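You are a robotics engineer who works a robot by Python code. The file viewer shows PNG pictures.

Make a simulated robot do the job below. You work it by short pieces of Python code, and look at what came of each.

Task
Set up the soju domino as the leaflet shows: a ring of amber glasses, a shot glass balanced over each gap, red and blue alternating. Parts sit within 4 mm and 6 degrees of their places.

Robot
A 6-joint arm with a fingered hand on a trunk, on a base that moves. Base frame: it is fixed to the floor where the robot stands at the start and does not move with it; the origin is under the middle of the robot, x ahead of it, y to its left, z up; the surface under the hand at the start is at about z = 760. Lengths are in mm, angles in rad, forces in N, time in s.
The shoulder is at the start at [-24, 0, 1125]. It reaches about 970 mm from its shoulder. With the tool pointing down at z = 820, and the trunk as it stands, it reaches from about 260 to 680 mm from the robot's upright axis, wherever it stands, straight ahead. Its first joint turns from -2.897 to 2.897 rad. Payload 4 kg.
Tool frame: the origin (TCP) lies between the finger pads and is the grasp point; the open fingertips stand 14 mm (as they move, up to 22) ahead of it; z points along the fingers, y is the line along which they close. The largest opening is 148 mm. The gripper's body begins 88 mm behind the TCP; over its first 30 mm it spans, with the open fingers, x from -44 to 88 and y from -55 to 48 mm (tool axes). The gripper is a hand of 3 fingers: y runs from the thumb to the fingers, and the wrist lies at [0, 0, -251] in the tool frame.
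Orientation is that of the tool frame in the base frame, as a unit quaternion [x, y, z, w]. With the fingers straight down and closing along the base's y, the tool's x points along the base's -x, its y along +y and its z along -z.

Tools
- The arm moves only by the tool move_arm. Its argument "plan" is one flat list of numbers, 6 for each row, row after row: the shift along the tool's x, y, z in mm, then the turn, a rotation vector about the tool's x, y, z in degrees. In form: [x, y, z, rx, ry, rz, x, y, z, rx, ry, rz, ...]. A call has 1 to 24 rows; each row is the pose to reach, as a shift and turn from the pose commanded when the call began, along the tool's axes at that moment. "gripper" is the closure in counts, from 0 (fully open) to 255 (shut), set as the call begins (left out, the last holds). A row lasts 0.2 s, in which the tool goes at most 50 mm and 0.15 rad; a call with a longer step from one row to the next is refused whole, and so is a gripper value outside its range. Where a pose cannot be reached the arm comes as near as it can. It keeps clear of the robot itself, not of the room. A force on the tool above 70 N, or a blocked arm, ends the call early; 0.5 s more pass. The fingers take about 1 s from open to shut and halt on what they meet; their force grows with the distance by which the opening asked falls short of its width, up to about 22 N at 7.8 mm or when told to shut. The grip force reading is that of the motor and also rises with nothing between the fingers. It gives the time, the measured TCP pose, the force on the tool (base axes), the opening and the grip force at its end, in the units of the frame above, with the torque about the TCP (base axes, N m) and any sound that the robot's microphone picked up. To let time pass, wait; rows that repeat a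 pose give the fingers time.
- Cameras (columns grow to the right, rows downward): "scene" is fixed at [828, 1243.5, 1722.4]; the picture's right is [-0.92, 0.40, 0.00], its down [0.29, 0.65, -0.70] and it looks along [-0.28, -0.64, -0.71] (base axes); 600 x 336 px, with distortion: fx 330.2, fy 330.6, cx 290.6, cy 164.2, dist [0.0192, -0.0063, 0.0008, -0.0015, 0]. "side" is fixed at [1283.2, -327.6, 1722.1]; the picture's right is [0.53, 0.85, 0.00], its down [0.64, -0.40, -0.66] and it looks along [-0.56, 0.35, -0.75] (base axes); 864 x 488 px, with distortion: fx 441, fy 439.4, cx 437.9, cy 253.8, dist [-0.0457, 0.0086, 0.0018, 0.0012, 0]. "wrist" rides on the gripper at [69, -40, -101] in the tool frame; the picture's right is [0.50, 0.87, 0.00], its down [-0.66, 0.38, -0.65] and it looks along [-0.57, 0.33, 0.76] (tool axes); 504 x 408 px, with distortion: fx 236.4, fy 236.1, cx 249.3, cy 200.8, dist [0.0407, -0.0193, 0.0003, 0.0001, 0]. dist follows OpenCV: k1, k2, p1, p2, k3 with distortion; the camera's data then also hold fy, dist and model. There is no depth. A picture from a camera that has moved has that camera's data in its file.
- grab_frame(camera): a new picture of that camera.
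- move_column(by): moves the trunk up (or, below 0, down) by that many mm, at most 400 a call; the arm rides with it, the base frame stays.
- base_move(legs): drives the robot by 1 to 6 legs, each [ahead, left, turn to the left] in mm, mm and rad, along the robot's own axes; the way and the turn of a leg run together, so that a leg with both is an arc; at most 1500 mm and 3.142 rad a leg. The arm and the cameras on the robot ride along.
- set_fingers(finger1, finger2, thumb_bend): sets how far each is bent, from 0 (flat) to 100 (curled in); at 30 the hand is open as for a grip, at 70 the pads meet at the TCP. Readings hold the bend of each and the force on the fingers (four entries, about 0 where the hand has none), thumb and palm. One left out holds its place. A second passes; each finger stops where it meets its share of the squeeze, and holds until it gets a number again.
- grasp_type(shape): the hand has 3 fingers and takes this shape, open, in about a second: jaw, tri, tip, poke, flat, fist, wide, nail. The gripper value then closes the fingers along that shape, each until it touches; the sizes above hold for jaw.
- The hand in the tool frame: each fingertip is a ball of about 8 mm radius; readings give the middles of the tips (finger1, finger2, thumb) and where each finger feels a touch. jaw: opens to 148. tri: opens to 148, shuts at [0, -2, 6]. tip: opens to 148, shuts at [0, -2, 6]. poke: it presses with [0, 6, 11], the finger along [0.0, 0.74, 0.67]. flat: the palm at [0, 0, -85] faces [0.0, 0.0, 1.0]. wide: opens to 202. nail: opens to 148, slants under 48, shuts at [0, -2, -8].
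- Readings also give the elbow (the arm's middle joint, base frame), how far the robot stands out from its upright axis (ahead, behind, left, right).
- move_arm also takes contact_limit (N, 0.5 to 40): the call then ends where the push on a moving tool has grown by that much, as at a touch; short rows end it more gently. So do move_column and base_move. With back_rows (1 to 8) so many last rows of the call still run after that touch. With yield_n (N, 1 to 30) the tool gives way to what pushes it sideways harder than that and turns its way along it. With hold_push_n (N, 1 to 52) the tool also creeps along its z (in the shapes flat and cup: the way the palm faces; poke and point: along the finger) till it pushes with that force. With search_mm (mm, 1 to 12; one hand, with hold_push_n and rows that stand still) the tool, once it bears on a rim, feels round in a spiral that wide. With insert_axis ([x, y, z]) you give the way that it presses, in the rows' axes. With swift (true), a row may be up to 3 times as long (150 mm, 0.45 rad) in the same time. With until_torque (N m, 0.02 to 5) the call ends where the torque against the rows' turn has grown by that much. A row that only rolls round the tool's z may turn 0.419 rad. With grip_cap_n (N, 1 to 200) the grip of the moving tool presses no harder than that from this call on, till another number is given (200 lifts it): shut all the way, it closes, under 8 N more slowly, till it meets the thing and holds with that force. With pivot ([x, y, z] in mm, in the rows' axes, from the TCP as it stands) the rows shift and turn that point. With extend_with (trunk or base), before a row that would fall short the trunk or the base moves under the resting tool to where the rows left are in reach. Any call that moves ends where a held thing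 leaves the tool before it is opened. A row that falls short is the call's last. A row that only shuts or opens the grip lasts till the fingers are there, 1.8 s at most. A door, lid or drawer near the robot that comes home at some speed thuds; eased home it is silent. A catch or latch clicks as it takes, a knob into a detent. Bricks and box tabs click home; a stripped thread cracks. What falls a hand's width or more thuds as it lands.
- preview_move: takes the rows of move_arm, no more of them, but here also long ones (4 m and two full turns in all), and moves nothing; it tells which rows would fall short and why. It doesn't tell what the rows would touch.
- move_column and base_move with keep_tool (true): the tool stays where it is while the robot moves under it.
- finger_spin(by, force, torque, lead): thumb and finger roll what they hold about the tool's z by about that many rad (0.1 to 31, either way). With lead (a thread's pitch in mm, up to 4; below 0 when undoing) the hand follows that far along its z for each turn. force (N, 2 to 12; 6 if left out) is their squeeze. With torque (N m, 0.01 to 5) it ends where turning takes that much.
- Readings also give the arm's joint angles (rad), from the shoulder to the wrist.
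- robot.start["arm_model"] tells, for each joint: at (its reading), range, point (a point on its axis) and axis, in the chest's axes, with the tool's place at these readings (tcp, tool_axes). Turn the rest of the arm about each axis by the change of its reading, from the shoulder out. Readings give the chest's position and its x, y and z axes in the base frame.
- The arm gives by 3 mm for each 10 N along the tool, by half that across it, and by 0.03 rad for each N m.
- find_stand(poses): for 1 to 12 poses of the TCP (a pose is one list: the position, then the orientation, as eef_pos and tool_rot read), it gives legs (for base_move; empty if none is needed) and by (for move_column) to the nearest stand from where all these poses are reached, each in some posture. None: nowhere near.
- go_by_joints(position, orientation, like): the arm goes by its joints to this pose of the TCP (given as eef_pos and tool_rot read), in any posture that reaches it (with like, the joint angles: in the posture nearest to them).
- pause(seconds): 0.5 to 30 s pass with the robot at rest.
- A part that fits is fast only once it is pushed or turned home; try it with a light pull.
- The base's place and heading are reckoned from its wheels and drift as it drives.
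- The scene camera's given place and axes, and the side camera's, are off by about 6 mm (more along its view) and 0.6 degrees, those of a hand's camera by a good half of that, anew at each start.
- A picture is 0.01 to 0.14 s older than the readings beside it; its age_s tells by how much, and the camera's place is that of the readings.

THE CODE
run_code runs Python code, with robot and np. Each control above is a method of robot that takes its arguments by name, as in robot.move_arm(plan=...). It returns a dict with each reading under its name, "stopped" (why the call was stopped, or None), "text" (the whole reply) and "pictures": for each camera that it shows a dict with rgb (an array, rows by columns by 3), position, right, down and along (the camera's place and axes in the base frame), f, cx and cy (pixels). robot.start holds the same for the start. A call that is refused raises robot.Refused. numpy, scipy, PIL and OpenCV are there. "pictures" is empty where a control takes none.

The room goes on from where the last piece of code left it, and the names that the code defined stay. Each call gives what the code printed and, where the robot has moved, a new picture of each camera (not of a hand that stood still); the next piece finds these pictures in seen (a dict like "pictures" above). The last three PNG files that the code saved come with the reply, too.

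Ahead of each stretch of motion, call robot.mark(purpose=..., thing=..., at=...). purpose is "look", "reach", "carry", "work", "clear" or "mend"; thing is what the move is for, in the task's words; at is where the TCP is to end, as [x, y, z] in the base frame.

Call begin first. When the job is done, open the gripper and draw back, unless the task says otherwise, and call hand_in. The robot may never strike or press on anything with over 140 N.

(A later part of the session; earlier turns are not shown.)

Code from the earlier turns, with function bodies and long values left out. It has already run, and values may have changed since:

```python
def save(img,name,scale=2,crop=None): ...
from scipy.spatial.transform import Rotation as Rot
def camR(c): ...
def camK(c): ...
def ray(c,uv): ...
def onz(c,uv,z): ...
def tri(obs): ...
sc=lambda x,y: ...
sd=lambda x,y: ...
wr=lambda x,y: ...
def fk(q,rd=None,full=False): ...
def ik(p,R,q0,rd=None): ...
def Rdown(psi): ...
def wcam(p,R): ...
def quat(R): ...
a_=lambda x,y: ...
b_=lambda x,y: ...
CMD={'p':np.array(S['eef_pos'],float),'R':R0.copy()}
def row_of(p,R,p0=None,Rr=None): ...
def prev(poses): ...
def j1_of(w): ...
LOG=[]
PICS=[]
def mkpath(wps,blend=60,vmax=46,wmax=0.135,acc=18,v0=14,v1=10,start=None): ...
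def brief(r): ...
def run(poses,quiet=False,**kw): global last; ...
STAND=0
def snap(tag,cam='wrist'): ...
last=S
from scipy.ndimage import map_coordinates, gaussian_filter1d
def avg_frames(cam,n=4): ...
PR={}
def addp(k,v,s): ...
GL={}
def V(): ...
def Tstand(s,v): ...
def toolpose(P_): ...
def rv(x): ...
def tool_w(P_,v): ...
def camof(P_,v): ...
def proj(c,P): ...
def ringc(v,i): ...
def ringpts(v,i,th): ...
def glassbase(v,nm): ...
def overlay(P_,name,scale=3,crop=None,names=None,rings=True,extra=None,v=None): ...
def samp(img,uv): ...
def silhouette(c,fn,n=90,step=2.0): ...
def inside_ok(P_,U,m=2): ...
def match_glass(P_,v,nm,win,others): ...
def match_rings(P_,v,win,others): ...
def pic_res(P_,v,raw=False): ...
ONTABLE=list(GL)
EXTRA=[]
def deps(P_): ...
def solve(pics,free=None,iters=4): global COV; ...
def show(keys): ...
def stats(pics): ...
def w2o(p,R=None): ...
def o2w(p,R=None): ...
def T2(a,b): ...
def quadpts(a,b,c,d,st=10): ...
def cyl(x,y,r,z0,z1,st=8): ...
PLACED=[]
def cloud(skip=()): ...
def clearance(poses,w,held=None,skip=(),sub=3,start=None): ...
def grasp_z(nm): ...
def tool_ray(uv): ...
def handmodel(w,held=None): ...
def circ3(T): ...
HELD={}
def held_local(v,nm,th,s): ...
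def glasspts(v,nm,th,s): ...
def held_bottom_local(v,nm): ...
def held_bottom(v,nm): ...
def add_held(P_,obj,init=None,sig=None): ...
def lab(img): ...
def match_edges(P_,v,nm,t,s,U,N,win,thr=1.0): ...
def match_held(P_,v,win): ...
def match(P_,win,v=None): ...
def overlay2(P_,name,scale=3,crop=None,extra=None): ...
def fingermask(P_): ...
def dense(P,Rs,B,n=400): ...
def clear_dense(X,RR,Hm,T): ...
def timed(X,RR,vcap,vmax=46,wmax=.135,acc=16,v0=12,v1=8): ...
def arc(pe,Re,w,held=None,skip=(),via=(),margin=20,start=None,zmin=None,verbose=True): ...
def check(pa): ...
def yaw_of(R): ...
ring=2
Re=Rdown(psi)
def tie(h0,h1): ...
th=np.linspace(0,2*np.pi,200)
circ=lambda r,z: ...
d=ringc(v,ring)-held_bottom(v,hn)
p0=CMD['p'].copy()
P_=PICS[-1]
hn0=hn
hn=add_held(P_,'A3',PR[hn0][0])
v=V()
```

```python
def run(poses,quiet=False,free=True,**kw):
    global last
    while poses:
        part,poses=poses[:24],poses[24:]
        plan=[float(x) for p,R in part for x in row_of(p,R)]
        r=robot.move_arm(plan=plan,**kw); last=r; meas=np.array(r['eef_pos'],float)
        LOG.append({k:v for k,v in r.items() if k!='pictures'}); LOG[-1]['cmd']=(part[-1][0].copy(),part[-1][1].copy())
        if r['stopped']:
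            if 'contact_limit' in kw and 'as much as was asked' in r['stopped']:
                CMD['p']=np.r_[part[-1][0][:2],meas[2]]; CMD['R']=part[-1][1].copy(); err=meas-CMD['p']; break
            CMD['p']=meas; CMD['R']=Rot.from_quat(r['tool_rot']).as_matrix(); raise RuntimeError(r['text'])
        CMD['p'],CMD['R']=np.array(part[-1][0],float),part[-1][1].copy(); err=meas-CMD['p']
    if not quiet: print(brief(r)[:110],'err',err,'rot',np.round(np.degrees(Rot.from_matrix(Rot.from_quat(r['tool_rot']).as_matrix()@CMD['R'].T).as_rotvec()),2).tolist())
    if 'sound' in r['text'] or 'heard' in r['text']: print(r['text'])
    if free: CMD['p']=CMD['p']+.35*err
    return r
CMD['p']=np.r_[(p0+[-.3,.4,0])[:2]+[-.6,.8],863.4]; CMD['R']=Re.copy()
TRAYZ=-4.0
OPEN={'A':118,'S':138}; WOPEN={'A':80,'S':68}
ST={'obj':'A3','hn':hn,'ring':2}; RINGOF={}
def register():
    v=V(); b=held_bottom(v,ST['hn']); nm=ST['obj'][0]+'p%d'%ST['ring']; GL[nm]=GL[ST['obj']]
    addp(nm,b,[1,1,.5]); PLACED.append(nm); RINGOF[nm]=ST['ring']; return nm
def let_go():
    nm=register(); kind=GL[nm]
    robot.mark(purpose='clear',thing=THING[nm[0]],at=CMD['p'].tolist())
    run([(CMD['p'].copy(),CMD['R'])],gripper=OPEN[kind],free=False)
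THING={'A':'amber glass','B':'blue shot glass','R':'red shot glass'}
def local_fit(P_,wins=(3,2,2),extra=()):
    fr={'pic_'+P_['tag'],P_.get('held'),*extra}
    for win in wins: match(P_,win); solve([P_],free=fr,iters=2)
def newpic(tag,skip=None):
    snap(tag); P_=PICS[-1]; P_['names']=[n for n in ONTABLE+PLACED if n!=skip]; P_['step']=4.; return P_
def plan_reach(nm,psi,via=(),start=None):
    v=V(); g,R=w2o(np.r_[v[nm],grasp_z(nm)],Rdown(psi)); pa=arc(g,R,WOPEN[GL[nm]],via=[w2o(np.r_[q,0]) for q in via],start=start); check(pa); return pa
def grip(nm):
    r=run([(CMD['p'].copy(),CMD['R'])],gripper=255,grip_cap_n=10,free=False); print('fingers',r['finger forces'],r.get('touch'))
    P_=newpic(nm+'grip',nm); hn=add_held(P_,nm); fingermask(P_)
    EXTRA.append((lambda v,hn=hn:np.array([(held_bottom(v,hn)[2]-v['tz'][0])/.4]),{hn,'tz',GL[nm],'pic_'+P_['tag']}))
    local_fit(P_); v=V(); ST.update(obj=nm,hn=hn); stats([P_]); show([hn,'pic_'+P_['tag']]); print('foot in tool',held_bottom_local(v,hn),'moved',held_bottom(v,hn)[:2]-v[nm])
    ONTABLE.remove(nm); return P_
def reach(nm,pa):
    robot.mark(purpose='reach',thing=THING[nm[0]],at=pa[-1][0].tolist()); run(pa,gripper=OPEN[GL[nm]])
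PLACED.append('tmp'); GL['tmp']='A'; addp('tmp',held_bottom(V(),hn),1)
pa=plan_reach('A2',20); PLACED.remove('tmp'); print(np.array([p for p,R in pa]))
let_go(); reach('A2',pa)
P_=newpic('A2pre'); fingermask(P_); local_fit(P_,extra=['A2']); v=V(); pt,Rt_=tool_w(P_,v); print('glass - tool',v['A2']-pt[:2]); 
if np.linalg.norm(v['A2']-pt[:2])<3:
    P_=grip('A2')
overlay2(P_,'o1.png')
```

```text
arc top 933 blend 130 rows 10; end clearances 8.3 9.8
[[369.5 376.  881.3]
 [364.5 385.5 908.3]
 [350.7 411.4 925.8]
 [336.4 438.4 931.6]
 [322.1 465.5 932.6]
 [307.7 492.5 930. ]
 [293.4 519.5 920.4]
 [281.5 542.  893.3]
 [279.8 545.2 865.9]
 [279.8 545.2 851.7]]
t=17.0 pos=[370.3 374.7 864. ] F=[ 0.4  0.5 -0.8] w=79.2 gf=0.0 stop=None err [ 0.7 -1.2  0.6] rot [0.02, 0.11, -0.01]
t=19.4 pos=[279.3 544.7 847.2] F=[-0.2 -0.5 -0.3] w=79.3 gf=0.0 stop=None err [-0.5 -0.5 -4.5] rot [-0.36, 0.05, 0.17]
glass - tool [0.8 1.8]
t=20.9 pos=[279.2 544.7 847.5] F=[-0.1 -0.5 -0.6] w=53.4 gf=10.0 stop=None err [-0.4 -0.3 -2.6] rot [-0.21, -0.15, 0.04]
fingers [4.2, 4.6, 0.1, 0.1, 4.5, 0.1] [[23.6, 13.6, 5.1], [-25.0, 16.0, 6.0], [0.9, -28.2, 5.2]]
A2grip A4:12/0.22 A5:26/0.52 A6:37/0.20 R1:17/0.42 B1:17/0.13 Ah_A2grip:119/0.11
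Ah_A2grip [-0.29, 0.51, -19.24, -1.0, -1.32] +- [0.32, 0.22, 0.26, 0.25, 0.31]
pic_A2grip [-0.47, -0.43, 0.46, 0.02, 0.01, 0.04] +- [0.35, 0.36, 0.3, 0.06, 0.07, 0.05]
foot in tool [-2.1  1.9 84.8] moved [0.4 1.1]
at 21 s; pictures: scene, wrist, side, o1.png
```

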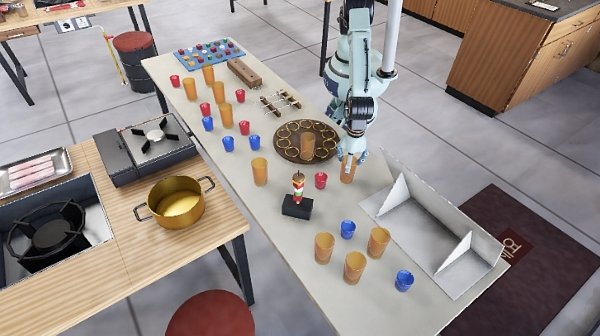

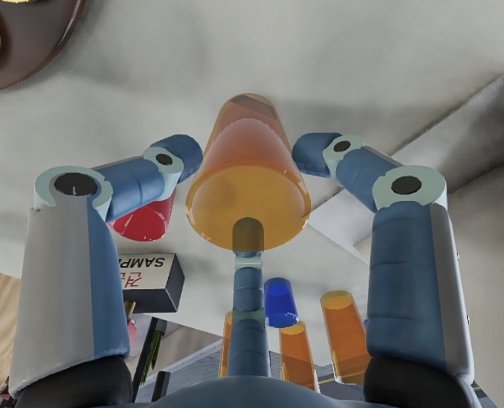

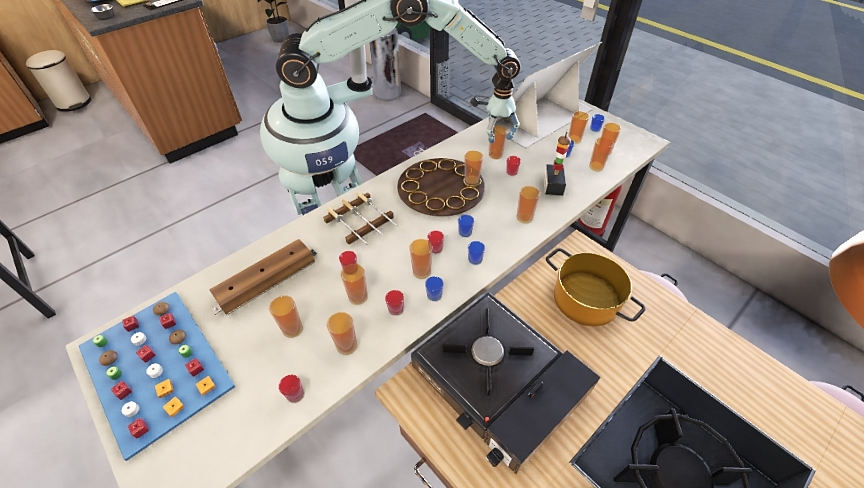

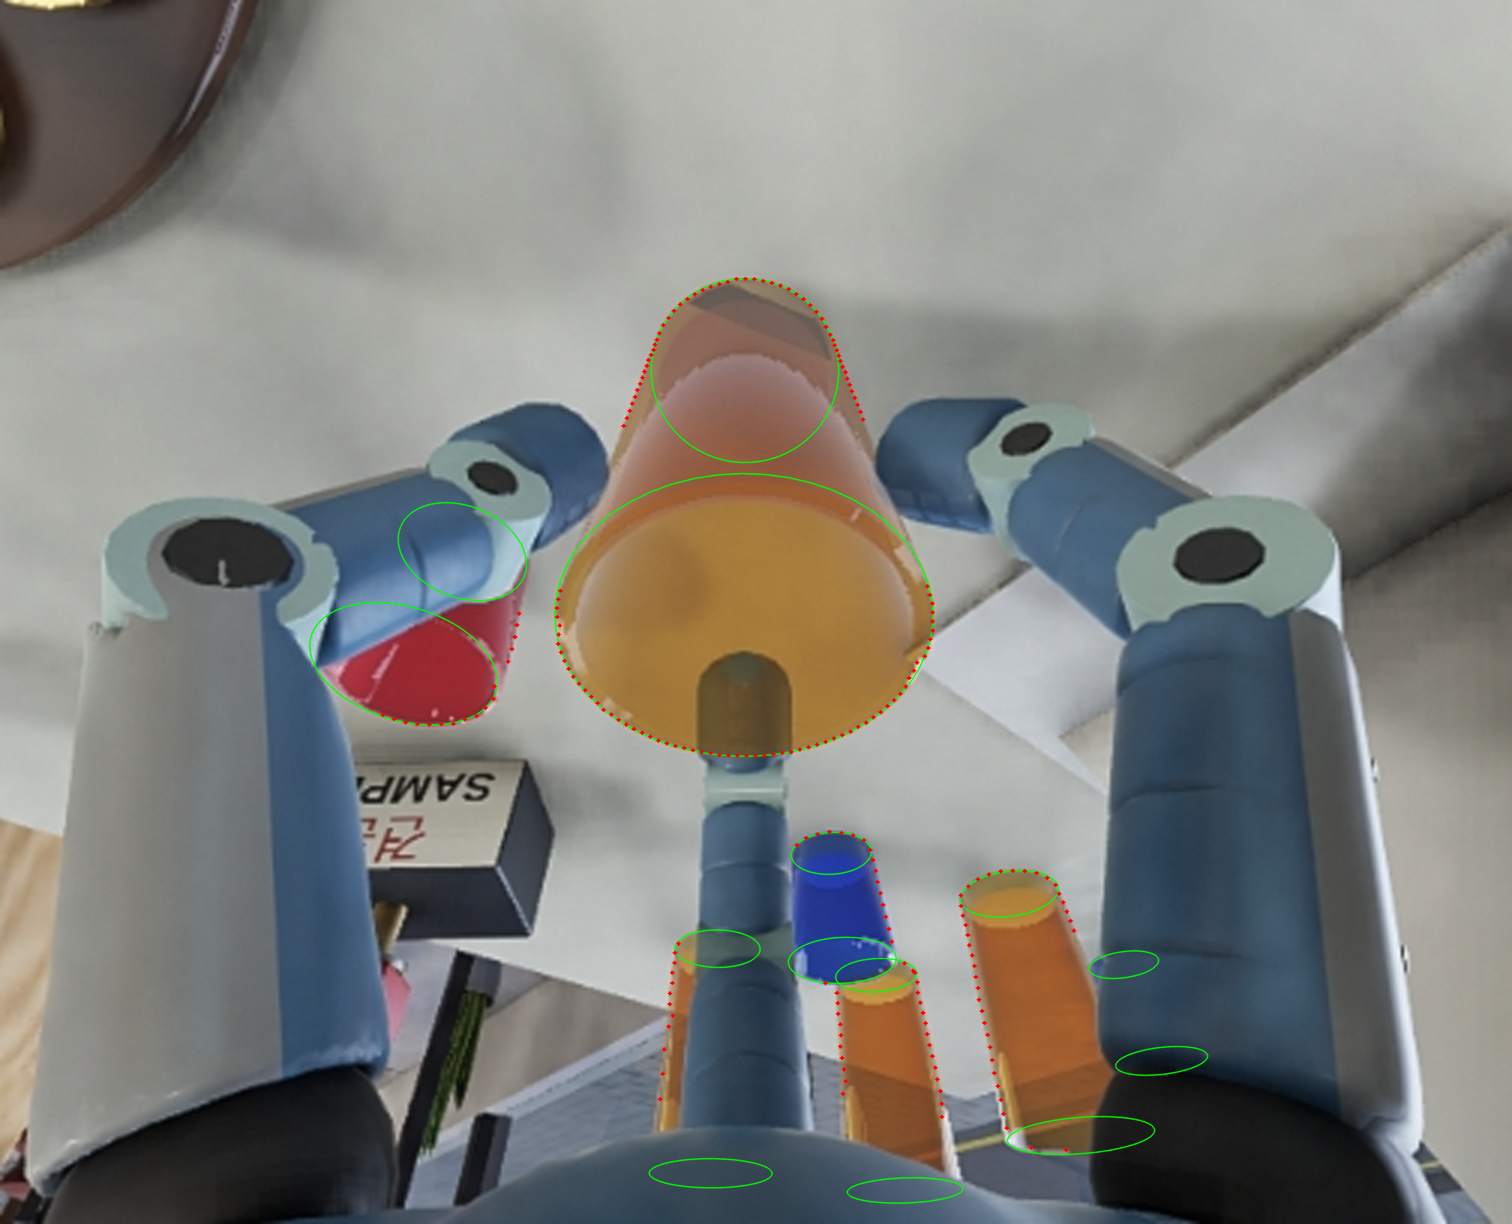

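```python
def sync(P_,gain=1.0):
    p,R=tool_w(P_,V()); CMD['p']=CMD['p']+gain*(w2o(p)-CMD['p'])
sync(P_,.8)
def seat_R(psi,gain=.6):
    ax,ay=V()[ST['hn']][3:]; return Rdown(psi)@rv([-gain*ax,-gain*ay,0])
def target(nm,ring):
    v=V()
    if nm[0]=='A': return ringc(v,ring)
    return GAP(ring)
def plan_carry(ring,psi,via=(),hover=5.5,**kw):
    v=V(); nm=ST['obj']; Re=seat_R(psi); pe=target(nm,ring)+[0,0,hover]-Re@held_bottom_local(v,ST['hn'])
    pe,Re=w2o(pe,Re); pa=arc(pe,Re,55 if nm[0]=='A' else 44,GL[nm],via=[w2o(np.r_[q,0]) for q in via],**kw); check(pa); ST['ring']=ring; return pa
def look_held(tag,sig=(.3,.3,.3,.5,.5),extra=()):
    P_=newpic(tag); h0=ST['hn']; hn=add_held(P_,ST['obj'],PR[h0][0]); fingermask(P_); ST['hn']=hn
    EXTRA.append((lambda v,a=h0,b=hn:(v[a]-v[b])/np.array(sig),{h0,hn})); local_fit(P_,extra=extra); report(P_); return P_
def report(P_):
    v=V(); hn=ST['hn']; stats([P_]); show([hn,'pic_'+P_['tag']]); ST['off']=held_bottom(v,hn)-target(ST['obj'],ST['ring'])
    p,R=tool_w(P_,v); axis=R@rv([*v[hn][3:],0])[:,2]
    print('foot - place',np.round(ST['off'],2).tolist(),'tilt',np.round(np.degrees(-axis[:2]),2).tolist(),'tool-cmd',w2o(p)-CMD['p'])
def carry(pa):
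    robot.mark(purpose='carry',thing=THING[ST['obj'][0]],at=(pa[-1][0]-[0,0,9]).tolist()); r=run(pa); print('fingers',r['finger forces'])
    return look_held(ST['obj']+'hover')
pa=plan_carry(1,59.3); print(np.array([p for p,R in pa]))
P_=carry(pa); overlay2(P_,'o1.png',4,(100,0,400,280))
```

```text
arc top 1002 blend 55 rows 14; end clearances 59.1 2.8
[[ 279.   544.5  867.1]
 [ 279.   544.5  899.8]
 [ 279.   544.5  942.8]
 [ 286.4  533.2  982.7]
 [ 307.8  500.4  999.7]
 [ 331.5  464.1 1001.7]
 [ 355.3  427.8 1001.7]
 [ 379.1  391.5 1001.5]
 [ 401.9  356.5  992.9]
 [ 414.8  336.8  971.2]
 [ 417.7  332.4  941.7]
 [ 417.7  332.4  911.7]
 [ 417.7  332.4  884.7]
 [ 417.7  332.4  870.1]]
t=24.2 pos=[419.4 330.9 873.1] F=[-0.8  0.  -1.7] w=51.6 gf=10.3 stop=None err [ 1.7 -1.5  3. ] rot [-0.02, -0.2, 0.19]
fingers [8.6, 8.9, 0.0, 0.1, 8.9, 0.0]
A2hover A4:23/0.52 A5:8/0.24 A6:13/0.21 R1:12/0.58 Ap2:19/0.13 rings:67/0.20 Ah_A2hover:113/0.31
Ah_A2hover [0.03, 0.89, -19.36, -1.18, -0.58] +- [0.21, 0.15, 0.19, 0.21, 0.24]
pic_A2hover [-0.47, -0.84, -0.3, -0.08, 0.04, 0.04] +- [0.17, 0.18, 0.19, 0.05, 0.06, 0.04]
foot - place [-0.21, -3.15, 8.23] tilt [0.48, 0.04] tool-cmd [ 0.2 -1.6  1.6]
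at 24 s; pictures: scene, wrist, side, o1.png
```

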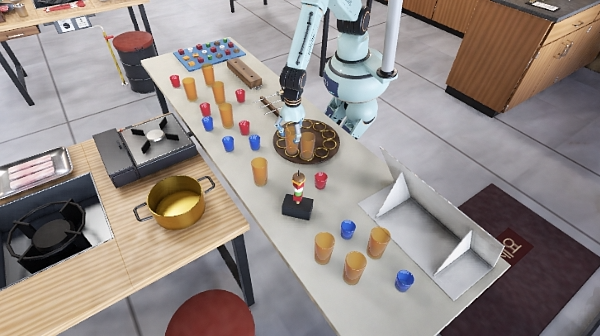

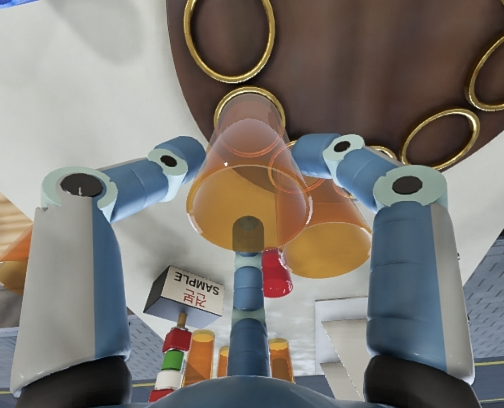

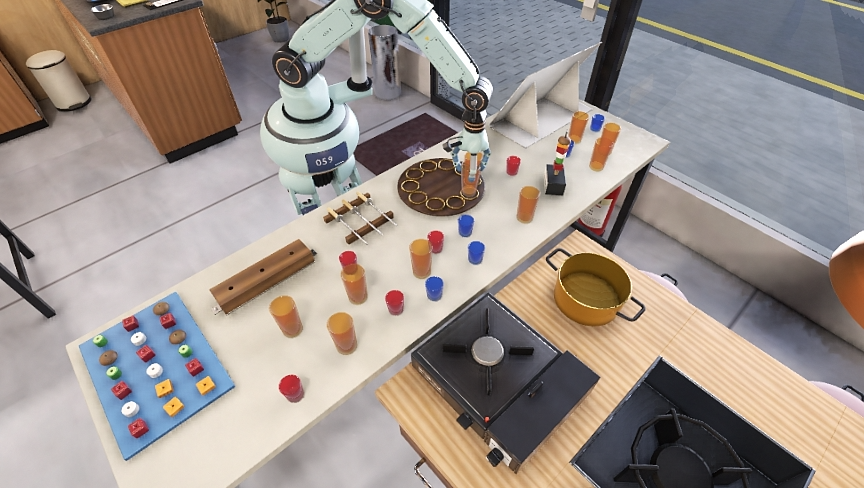

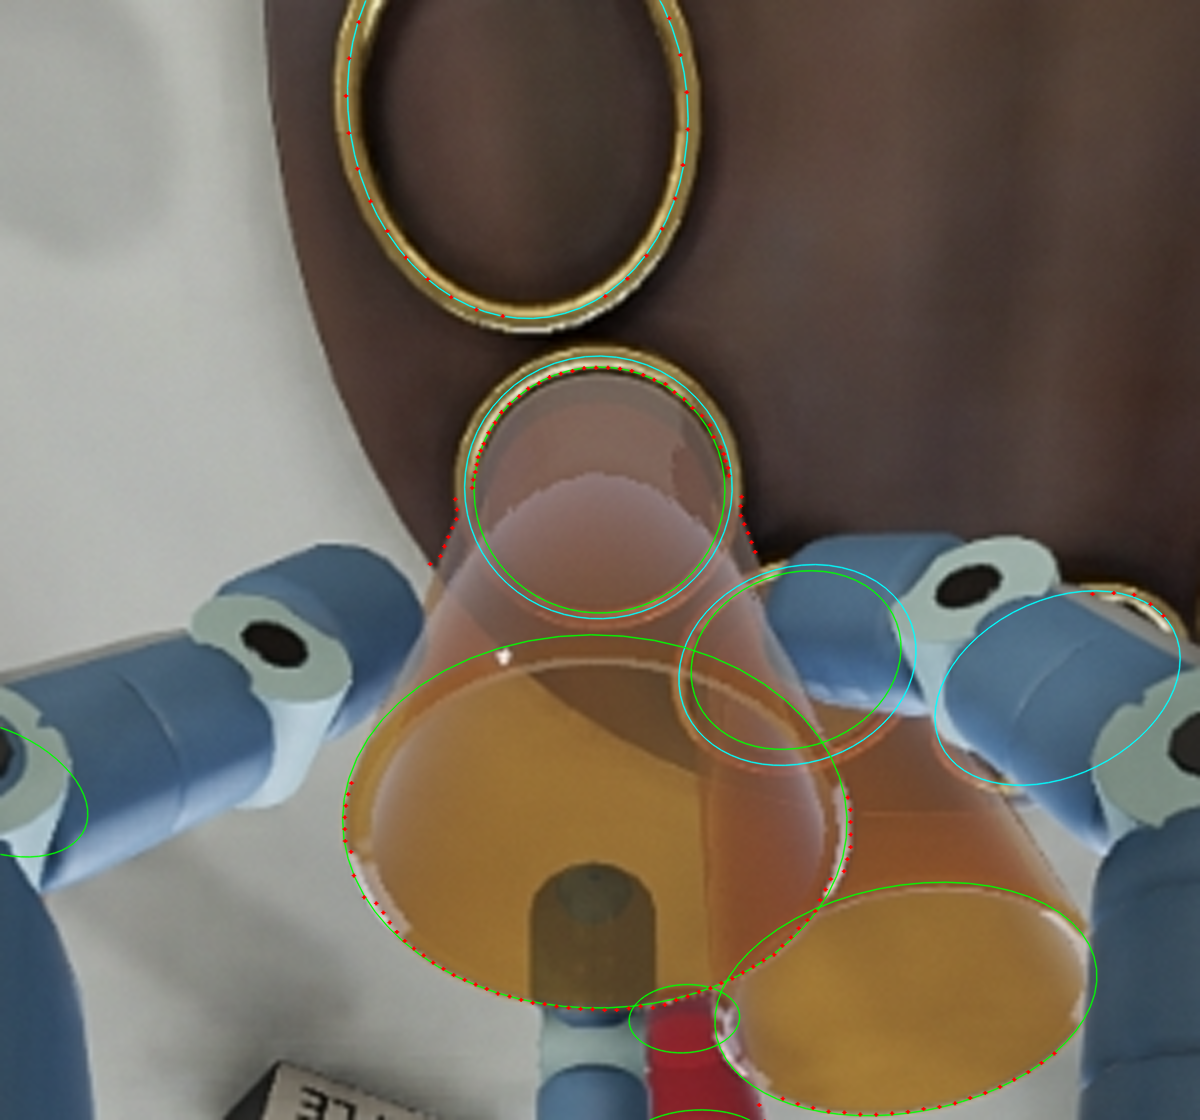

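```python
def match_held(P_,v,win):
    nm=P_['held']; c=camof(P_,v); t,s,U,N,hull=silhouette(c,lambda t,s:glasspts(v,nm,t,s),n=180,step=3.)
    ok,E=match_edges(P_,v,nm,t,s,U,N,win,2.0)
    if P_.get('ontray',not P_['tag'].endswith('grip')) and nm[0]=='A':
        ft=s<.45; ch=c['rgb'][...,2].astype(float); w=max(win,3); d=np.arange(-w-2.5,w+2.51,.25)
        g=-gaussian_filter1d(samp(ch,U[:,None]+N[:,None]*d[None,:,None]),2.5,axis=1,order=1)*4; g[:,:10]=-99; g[:,-10:]=-99
        j=np.zeros(len(U),int); good=np.zeros(len(U),bool)
        for i in np.where(ft)[0]:
            pk=[k for k in range(11,len(d)-11) if g[i,k]>=g[i,k-1] and g[i,k]>g[i,k+1] and g[i,k]>max(6,.5*g[i].max())]
            if pk:
                k=pk[0]; a,b,c_=g[i,k-1:k+2]; E[i]=U[i]+N[i]*(d[k]+.25*.5*(a-c_)/(a-2*b+c_-1e-9)); good[i]=True
        ok=np.where(ft,good&inside_ok(P_,E),ok)
    return [('g',nm,t[ok],s[ok],E[ok],N[ok])] if ok.sum()>5 else []
for Q in PICS:
    if Q.get('held') and not Q['tag'].endswith('grip'): match(Q,2)
for it in range(2):
    solve(PICS,iters=2)
    for Q in PICS[-6:]: match(Q,2)
solve(PICS,iters=2)
show(['wrist','tray','tz','A','S','Ap2','bias_wrist']+[k for k in HELD]+[k for k in PR if k.startswith('pic_')]); report(P_); overlay2(P_,'o1.png',4,(100,0,400,280))
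np.set_printoptions(precision=1)
for L in LOG:
    q=np.array(L['joint angles']); p,R=L['cmd']; pm=np.array(L['eef_pos']); Rm=Rot.from_quat(L['tool_rot']).as_matrix()
    qc,_=ik(p,R,q); qm,_=ik(pm,Rm,q); print(L['t'],p,'err',pm-p,'dq mrad',1000*(qm-qc),'q',q.tolist(),L['chest position'])
```

```text
wrist [-0.42, 0.83, 0.67, 0.42, -0.35, -0.36] +- [0.32, 0.28, 0.63, 0.05, 0.05, 0.05]
tray [326.86, 283.19, 779.26, 103.54, -6.66, 28.08] +- [0.36, 0.32, 0.63, 0.13, 0.07, 0.05]
tz [763.05] +- [0.62]
A [25.14, 29.57, 104.04] +- [0.16, 0.12, 0.32]
S [19.87, 23.72, 51.06] +- [0.17, 0.18, 0.27]
Ap2 [369.58, 377.24, 775.53] +- [0.58, 0.85, 0.46]
bias_wrist [-0.21] +- [0.08]
Ah_A3grip [0.13, -0.05, -15.82, -0.45, -0.21] +- [0.3, 0.26, 0.64, 0.23, 0.28]
Ah_A3place [0.22, 0.06, -15.68, -0.72, -0.07] +- [0.28, 0.25, 0.64, 0.22, 0.26]
Ah_A3place2 [0.2, 0.07, -15.65, -0.76, -0.06] +- [0.29, 0.26, 0.64, 0.23, 0.27]
Ah_A3down [0.06, 0.04, -15.77, -0.81, -0.27] +- [0.34, 0.28, 0.67, 0.26, 0.31]
Ah_A2grip [-0.05, 0.5, -18.91, -0.79, -1.03] +- [0.31, 0.27, 0.65, 0.24, 0.3]
Ah_A2hover [0.2, 0.78, -19.0, -0.61, -0.92] +- [0.32, 0.27, 0.65, 0.28, 0.32]
pic_start [-0.07, 0.16, 0.01, 0.01, 0.01, -0.03] +- [0.42, 0.42, 0.39, 0.06, 0.06, 0.04]
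pic_tray1 [0.62, -0.28, -0.29, -0.05, -0.04, 0.03] +- [0.36, 0.36, 0.35, 0.05, 0.05, 0.04]
pic_leaflet [-0.1, -0.32, 0.44, -0.03, -0.06, -0.02] +- [0.49, 0.48, 0.51, 0.06, 0.06, 0.05]
pic_A3hov [-0.27, 0.51, -0.5, -0.01, 0.04, -0.05] +- [0.34, 0.33, 0.34, 0.06, 0.06, 0.05]
pic_A3grip [0.17, 0.07, -0.48, -0.02, -0.01, -0.01] +- [0.47, 0.34, 0.33, 0.06, 0.06, 0.05]
pic_A3place [0.85, 0.07, 0.1, 0.02, -0.01, -0.03] +- [0.27, 0.28, 0.27, 0.06, 0.06, 0.04]
pic_A3place2 [-0.25, 0.16, 0.12, 0.01, 0.01, 0.01] +- [0.27, 0.27, 0.27, 0.05, 0.06, 0.04]
pic_A3down [-0.1, 0.7, -0.15, 0.04, -0.0, 0.01] +- [0.27, 0.27, 0.26, 0.05, 0.06, 0.04]
pic_A2pre [-0.13, -0.61, 1.1, -0.02, -0.01, 0.02] +- [0.33, 0.32, 0.31, 0.06, 0.06, 0.05]
pic_A2grip [-0.15, -0.01, 0.36, 0.03, 0.0, 0.02] +- [0.42, 0.41, 0.35, 0.06, 0.07, 0.06]
pic_A2hover [-0.52, -0.33, -0.55, -0.07, 0.03, 0.0] +- [0.36, 0.36, 0.32, 0.06, 0.06, 0.04]
A2hover A4:23/0.40 A5:8/0.31 A6:13/0.14 R1:11/0.43 Ap2:20/0.09 rings:68/0.19 Ah_A2hover:112/0.66
Ah_A2hover [0.2, 0.78, -19.0, -0.61, -0.92] +- [0.32, 0.27, 0.65, 0.28, 0.32]
pic_A2hover [-0.52, -0.33, -0.55, -0.07, 0.03, 0.0] +- [0.36, 0.36, 0.32, 0.06, 0.06, 0.04]
foot - place [0.89, -2.99, 8.11] tilt [-0.2, 0.01] tool-cmd [ 0.2 -1.   1.3]
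1.9 [ 278.  280. 1070.] err [-2.8  0.8 -0.3] dq mrad [-7.2  1.1  0.   0.3 -1.8  5.5 10.5] q [-0.801, 0.093, 0.0, 1.991, -0.117, 0.974, -0.183] [-54.1, -0.1, 1129.4]
4.8 [ 112.  722. 1135.] err [-0.4  0.4  1.1] dq mrad [-0.2  1.2  0.  -5.6  2.2  5.6 -0.3] q [-1.367, 0.621, 0.0, 1.196, 0.106, 0.733, 0.668] [-54.2, 0.0, 1129.4]
7.3 [176.7 566.5 913.1] err [0.  1.2 0.8] dq mrad [ 1.   0.5  0.  -4.   5.6  1.4 -4.6] q [-1.241, 0.803, 0.0, 1.382, -0.154, 0.918, 0.194] [-54.1, 0.0, 1129.4]
8.3 [177.  566.6 851.6] err [-1.7  0.2  0.8] dq mrad [-1.1 -3.   0.   4.   5.3 -2.8 -2.3] q [-1.227, 0.899, 0.0, 1.393, -0.166, 0.812, 0.201] [-54.0, 0.0, 1129.4]
10.1 [177.  566.6 851.6] err [-1.7  0.1  0.4] dq mrad [-0.9 -3.6  0.   6.8  5.  -7.  -2. ] q [-1.225, 0.899, 0.0, 1.393, -0.168, 0.81, 0.201] [-54.1, 0.0, 1129.4]
13.0 [369.3 376.8 879.7] err [-1.4  1.3 -1.3] dq mrad [-2.6  2.9  0.  -0.7  2.  -1.   1.5] q [-0.77, 0.681, 0.0, 1.651, -0.138, 0.719, -0.271] [-54.1, -0.1, 1129.4]
13.9 [370.5 374.7 871.2] err [ 0.1  0.6 -1.1] dq mrad [ 0.3  3.5  0.  -3.5  2.7  0.9 -2.2] q [-0.763, 0.695, 0.0, 1.653, -0.14, 0.702, -0.274] [-54.1, 0.0, 1129.4]
15.9 [370.2 375.1 859.2] err [-0.7  0.7  4.2] dq mrad [-1.8 -7.3  0.  -0.8  4.   9.2 -1.9] q [-0.763, 0.709, 0.0, 1.651, -0.141, 0.689, -0.271] [-54.1, -0.1, 1129.4]
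17.0 [369.6 375.9 863.4] err [ 0.7 -1.2  0.6] dq mrad [ 3.1 -1.4  0.   0.   3.4  2.  -5.7] q [-0.761, 0.707, 0.0, 1.653, -0.141, 0.688, -0.274] [-54.2, -0.1, 1129.4]
19.4 [279.8 545.2 851.7] err [-0.5 -0.5 -4.5] dq mrad [-0.4  9.8  0.  -5.5 -2.8  1.9 -0.3] q [-1.063, 0.941, 0.0, 1.271, -0.157, 0.878, -0.761] [-54.1, -0.1, 1129.4]
20.9 [279.6 545.  850.1] err [-0.4 -0.3 -2.6] dq mrad [-1.5  4.6  0.  -0.5 -5.7 -1.7  5. ] q [-1.063, 0.939, 0.0, 1.274, -0.155, 0.874, -0.759] [-54.1, 0.0, 1129.4]
24.2 [417.7 332.4 870.1] err [ 1.7 -1.5  3. ] dq mrad [ 2.4 -6.1  0.   0.8 -2.9  2.7 -4.1] q [-0.653, 0.703, 0.0, 1.607, -0.145, 0.738, -1.85] [-54.1, -0.1, 1129.4]
at 24 s; pictures: o1.png
```

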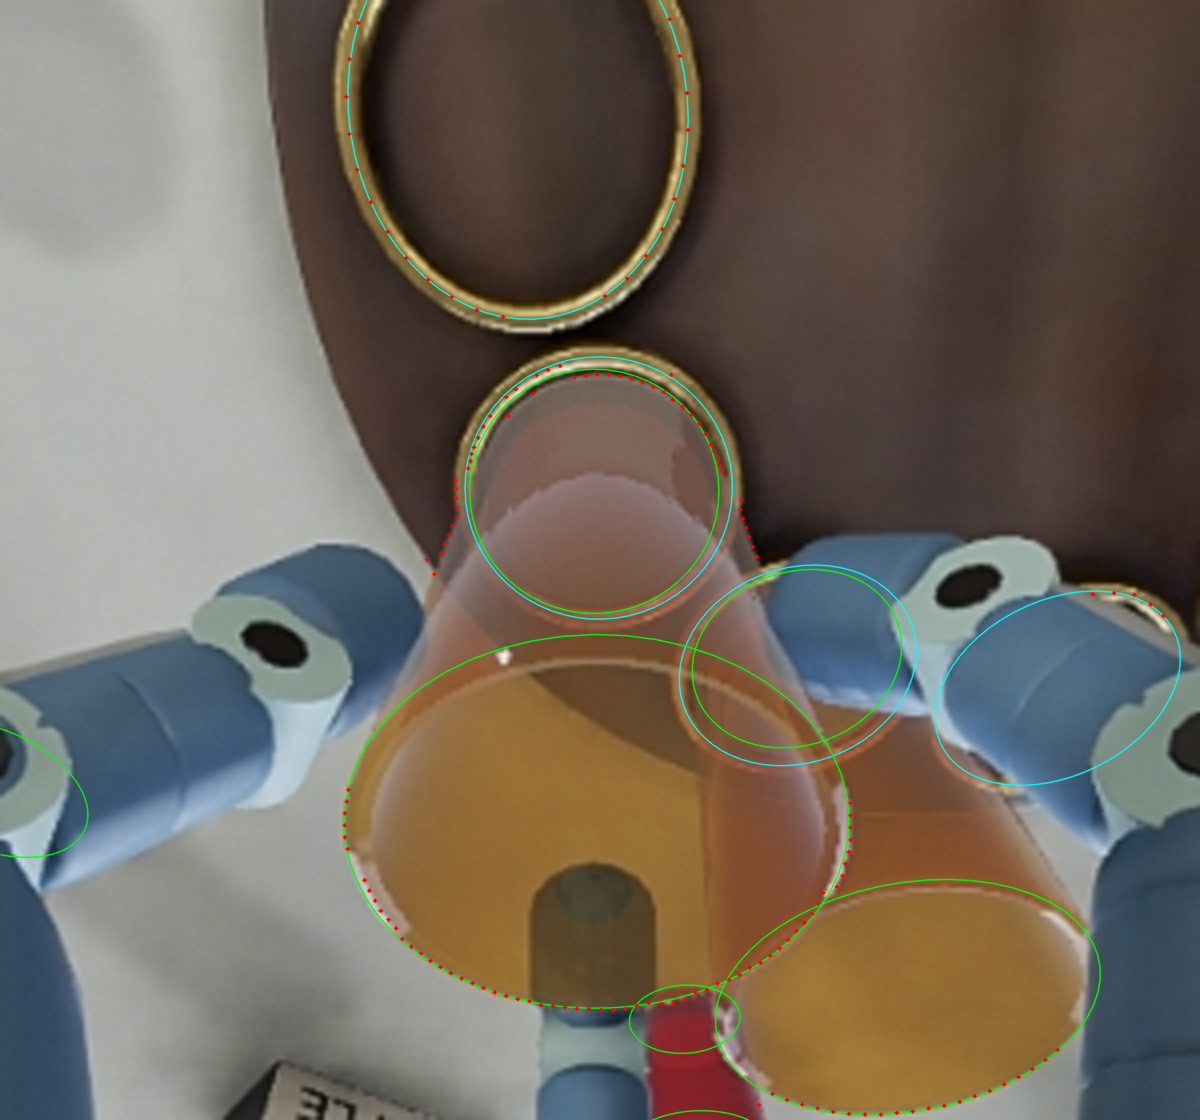

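```python
def match_held(P_,v,win):
    nm=P_['held']; c=camof(P_,v); t,s,U,N,hull=silhouette(c,lambda t,s:glasspts(v,nm,t,s),n=180,step=3.)
    ok,E=match_edges(P_,v,nm,t,s,U,N,win,2.0)
    if P_.get('ontray',not P_['tag'].endswith('grip')) and nm[0]=='A':
        ft=s<.45; ch=c['rgb'][...,2].astype(float); w=max(win,3); d=np.arange(-w-2.5,w+2.51,.25)
        g=-gaussian_filter1d(samp(ch,U[:,None]+N[:,None]*d[None,:,None]),2.0,axis=1,order=1)*4
        good=np.zeros(len(U),bool)
        for i in np.where(ft&(s<.02))[0]:
            pk=[k for k in range(11,len(d)-11) if g[i,k]>=g[i,k-1] and g[i,k]>g[i,k+1] and g[i,k]>9]
            if pk:
                k=pk[0]; a,b,c_=g[i,k-1:k+2]; E[i]=U[i]+N[i]*(d[k]+.25*.5*(a-c_)/(a-2*b+c_-1e-9))
                pr=samp(ch,U[i]+N[i]*d[:k+1,None]); good[i]=pr.max()<pr[0]+12
        ok=np.where(ft,good&inside_ok(P_,E),ok)
    return [('g',nm,t[ok],s[ok],E[ok],N[ok])] if ok.sum()>5 else []
GAIN=.15
_run=run
def run(poses,quiet=False,free=True,**kw):
    r=_run(poses,quiet=quiet,free=False,**kw)
    if free and not r['stopped']: CMD['p']=CMD['p']+GAIN*np.clip(np.array(r['eef_pos'])-CMD['p'],-2,2)
    return r
_timed=timed
def timed(X,RR,vcap,**k):
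    u=np.r_[np.cumsum(np.linalg.norm(np.diff(X,axis=0),axis=1)[::-1])[::-1],0]
    return _timed(X,RR,np.minimum(vcap,np.sqrt(9+2*8*u)),v1=3,**k)
CMD['p']=CMD['p']+np.array([-.12,.89,1.83])
for Q in PICS:
    if Q.get('held') and not Q['tag'].endswith('grip'): match(Q,2)
local_fit(P_); solve(PICS,iters=2); match(P_,2); solve(PICS,iters=2); report(P_); overlay2(P_,'o1.png',6,(170,40,330,180))
```

```text
A2hover A4:23/0.38 A5:8/0.32 A6:13/0.13 R1:11/0.44 Ap2:20/0.08 rings:72/0.19 Ah_A2hover:91/0.27
Ah_A2hover [0.18, 0.91, -18.94, -1.28, -1.03] +- [0.32, 0.27, 0.65, 0.26, 0.3]
pic_A2hover [-0.57, -0.26, -0.53, -0.07, 0.03, 0.01] +- [0.36, 0.36, 0.32, 0.06, 0.06, 0.04]
foot - place [0.06, -2.2, 7.97] tilt [0.32, -0.42] tool-cmd [ 0.2 -1.9 -0.5]
at 24 s; pictures: o1.png
```

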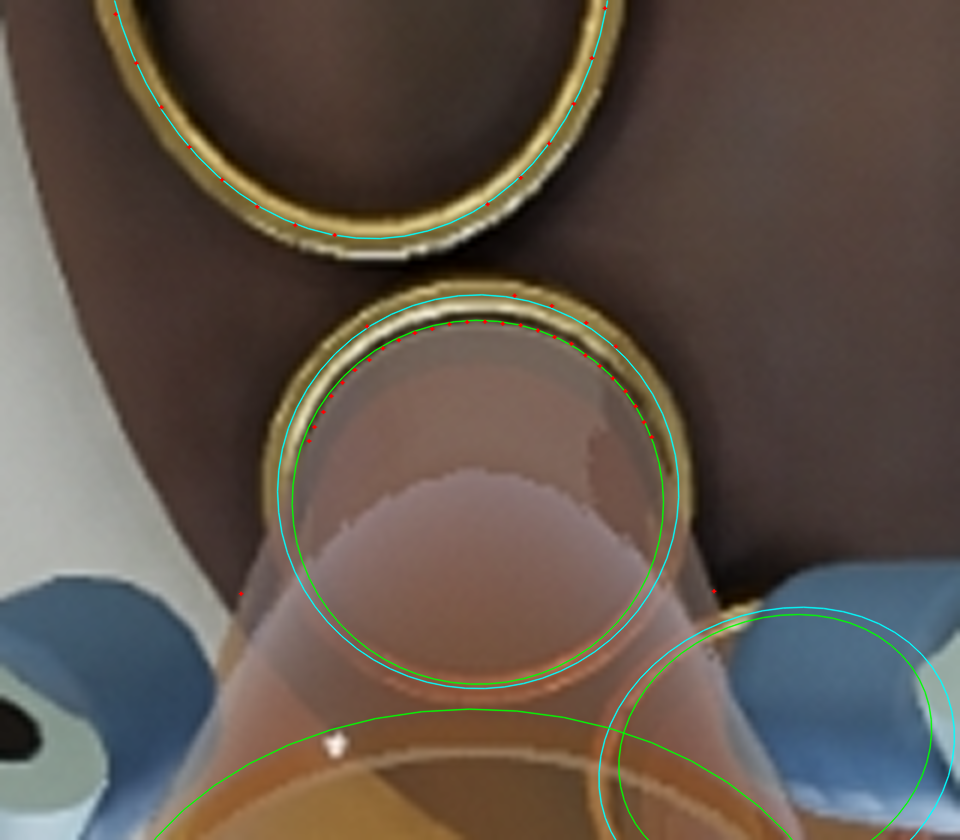

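```python
def dirw2o(d): return Tstand(STAND,V())[0].T@np.array(d,float)
def corr(P_,decay=.3):
    e=w2o(tool_w(P_,V())[0])-CMD['p']; d=-dirw2o(ST['off'])+decay*np.clip(e,-2.5,2.5); return d
def nudge(P_,h=2.3):
    d=corr(P_); p0=CMD['p'].copy(); R=CMD['R']; dz=min(0,d[2]+h)
    run([(p0+[d[0]*.8,d[1]*.8,dz*.55],R),(p0+[d[0],d[1],dz],R)],free=False); ST['n']=ST.get('n',0)+1
    return look_held(ST['obj']+'low%d'%ST['n'])
def seat(P_,decay=.15,over=.9):
    d=corr(P_,decay); p0=CMD['p'].copy(); R=CMD['R']; tot=ST['off'][2]-(TRAYZ if ST['obj'][0]=='A' else 0)+over
    zs=[]; z=0
    while z<tot-.3:
        left=tot-z; z=min(tot,z+(2.5 if left>5.5 else 1.8 if left>3 else 1.2)); zs.append(z)
    zs[-1]=tot
    r=run([(p0+[d[0],d[1],-z],R) for z in zs],contact_limit=3.0,free=False); ST['n']=ST.get('n',0)+1
    return look_held(ST['obj']+'down%d'%ST['n'],sig=(.5,.5,1,1,1))
P_=nudge(P_)
if np.linalg.norm(ST['off'][:2])<1.2: P_=seat(P_)
overlay2(P_,'o1.png',6,(170,40,330,180))
```

```text
t=24.9 pos=[419.1 333.  866.8] F=[-0.3  0.  -1.9] w=51.9 gf=10.0 stop=None err [ 0.9 -1.4 -0.3] rot [-0.02, -0.2, 0.19]
A2low1 A4:22/0.36 A5:7/0.34 A6:12/0.19 R1:10/0.53 Ap2:18/0.12 rings:75/0.20 Ah_A2low1:87/0.26
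Ah_A2low1 [0.3, 1.11, -19.07, -1.24, -0.93] +- [0.2, 0.15, 0.18, 0.23, 0.24]
pic_A2low1 [0.04, -0.1, 0.13, -0.07, 0.03, -0.0] +- [0.16, 0.16, 0.18, 0.05, 0.06, 0.04]
foot - place [0.52, 0.32, 2.16] tilt [0.36, -0.34] tool-cmd [ 1.  -0.9 -0.6]
t=26.5 pos=[417.1 332.7 861.4] F=[ 0.3  1.  -0.1] w=52.1 gf=9.8 stop=stopped in row 5: the force on the tool c err [-0.7 -1.2  0. ] rot [-0.12, -0.25, 0.04]
A2down2 A4:20/0.61 A5:6/0.26 A6:11/0.26 R1:10/0.26 Ap2:17/0.07 rings:72/0.19 Ah_A2down2:92/0.20
Ah_A2down2 [0.38, 1.2, -19.27, -1.21, -1.32] +- [0.28, 0.19, 0.24, 0.25, 0.28]
pic_A2down2 [1.12, 0.37, -0.08, -0.02, -0.02, 0.07] +- [0.15, 0.16, 0.17, 0.05, 0.06, 0.04]
foot - place [-0.15, 0.71, -3.23] tilt [0.09, -0.68] tool-cmd [ 0.4 -0.5 -0.5]
at 26 s; pictures: scene, wrist, side, o1.png
```

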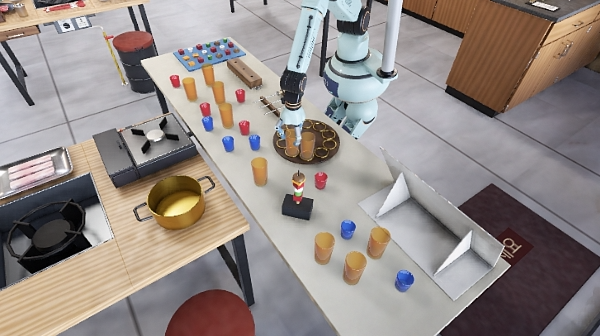

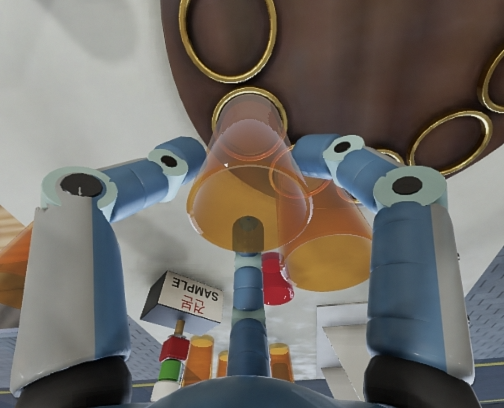

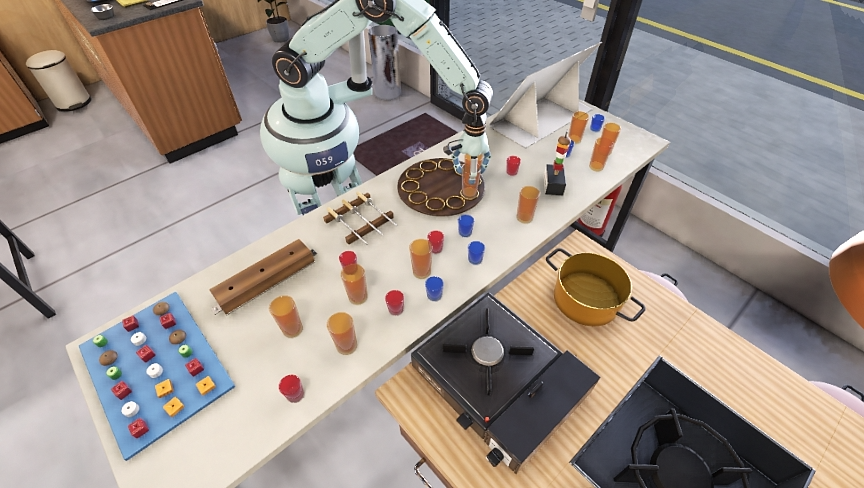

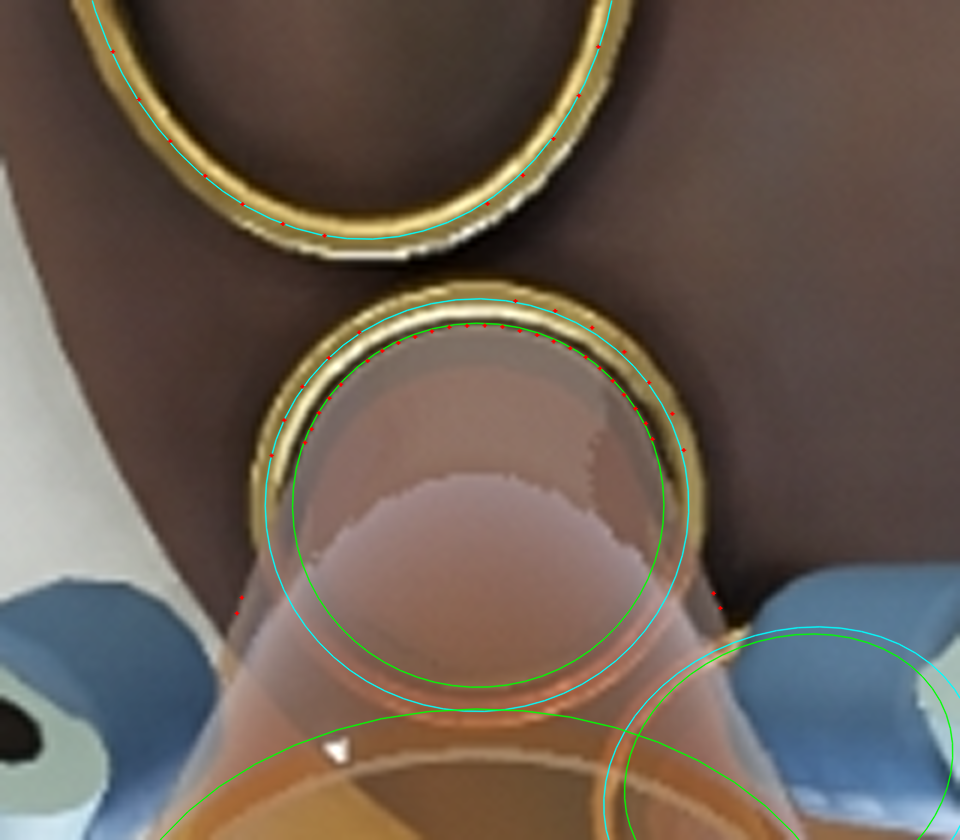

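```python
TRAYZ=-3.6
def next_pick(nm,psi,via=()):
    PLACED.append('tmp'); GL['tmp']=GL[ST['obj']]; addp('tmp',held_bottom(V(),ST['hn']),1)
    try: pa=plan_reach(nm,psi,via)
    finally: PLACED.remove('tmp')
    let_go(); reach(nm,pa); return at_glass(nm)
def at_glass(nm):
    P_=newpic(nm+'pre'); fingermask(P_); local_fit(P_,extra=[nm]); v=V(); pt,Rt_=tool_w(P_,v); d=v[nm]-pt[:2]; print('glass - tool',d,'z off',round(pt[2]-grasp_z(nm),1))
    if np.linalg.norm(d)>3.5: overlay2(P_,'o1.png'); raise RuntimeError('off centre')
    return grip(nm)
P_=next_pick('A7',40); overlay2(P_,'o2.png',2)
pa=plan_carry(0,23.3); P_=carry(pa); overlay2(P_,'o1.png',4,(100,0,400,280))
```

```text
arc top 956 blend 130 rows 14; end clearances 8.8 9.6
t=27.6 pos=[417.1 332.7 861.3] F=[-0.1  0.  -1.1] w=78.9 gf=0.0 stop=None err [-0.7 -1.2 -0.1] rot [-0.18, -0.15, 0.19]
t=30.8 pos=[610.9  41.4 850.8] F=[ 0.   0.1 -0.6] w=79.0 gf=0.1 stop=None err [ 2.2 -0.5 -0.3] rot [-0.18, -0.19, 0.24]
glass - tool [-1.8  1. ] z off -0.2
t=32.5 pos=[610.8  41.5 850.5] F=[-0.1  0.2  0.7] w=52.2 gf=10.1 stop=None err [ 1.8 -0.3 -0.6] rot [-0.18, -0.19, 0.24]
fingers [9.2, 8.8, 0.1, 0.0, 8.6, 0.0] [[26.2, 14.2, 5.8], [-25.6, 14.0, 5.0], [0.3, -27.2, 5.1]]
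A7grip A1:33/0.15 R2:13/0.13 B3:21/0.14 B4:15/0.10 B5:25/0.16 rings:28/0.19 Ah_A7grip:118/0.17
Ah_A7grip [0.27, 0.7, -16.81, -0.63, -0.19] +- [0.36, 0.23, 0.26, 0.26, 0.33]
pic_A7grip [0.14, -0.9, 0.28, 0.02, 0.01, -0.01] +- [0.22, 0.16, 0.23, 0.06, 0.06, 0.04]
foot in tool [-0.   1.6 87.3] moved [ 0.9 -0.3]
arc top 944 blend 130 rows 12; end clearances 36.0 4.9
t=35.3 pos=[430.  269.  870.4] F=[-0.5 -0.5 -1.1] w=52.2 gf=10.3 stop=None err [-0.2 -1.3 -1.7] rot [-0.3, 0.02, 0.02]
fingers [8.7, 8.7, 0.0, 0.0, 8.6, 0.0]
A7hover A1:28/0.49 A4:6/0.30 B3:19/0.25 B4:15/0.39 Ap1:22/1.09 rings:72/0.21 Ah_A7hover:91/0.19
Ah_A7hover [0.13, 0.63, -16.7, -0.74, -0.16] +- [0.2, 0.15, 0.18, 0.24, 0.23]
pic_A7hover [-0.0, 0.3, 0.49, -0.03, 0.01, -0.06] +- [0.16, 0.15, 0.18, 0.06, 0.05, 0.04]
foot - place [-0.62, -0.8, 4.05] tilt [0.19, -0.02] tool-cmd [-0.5 -0.2 -1.1]
at 35 s; pictures: scene, wrist, side, o2.png, o1.png
```

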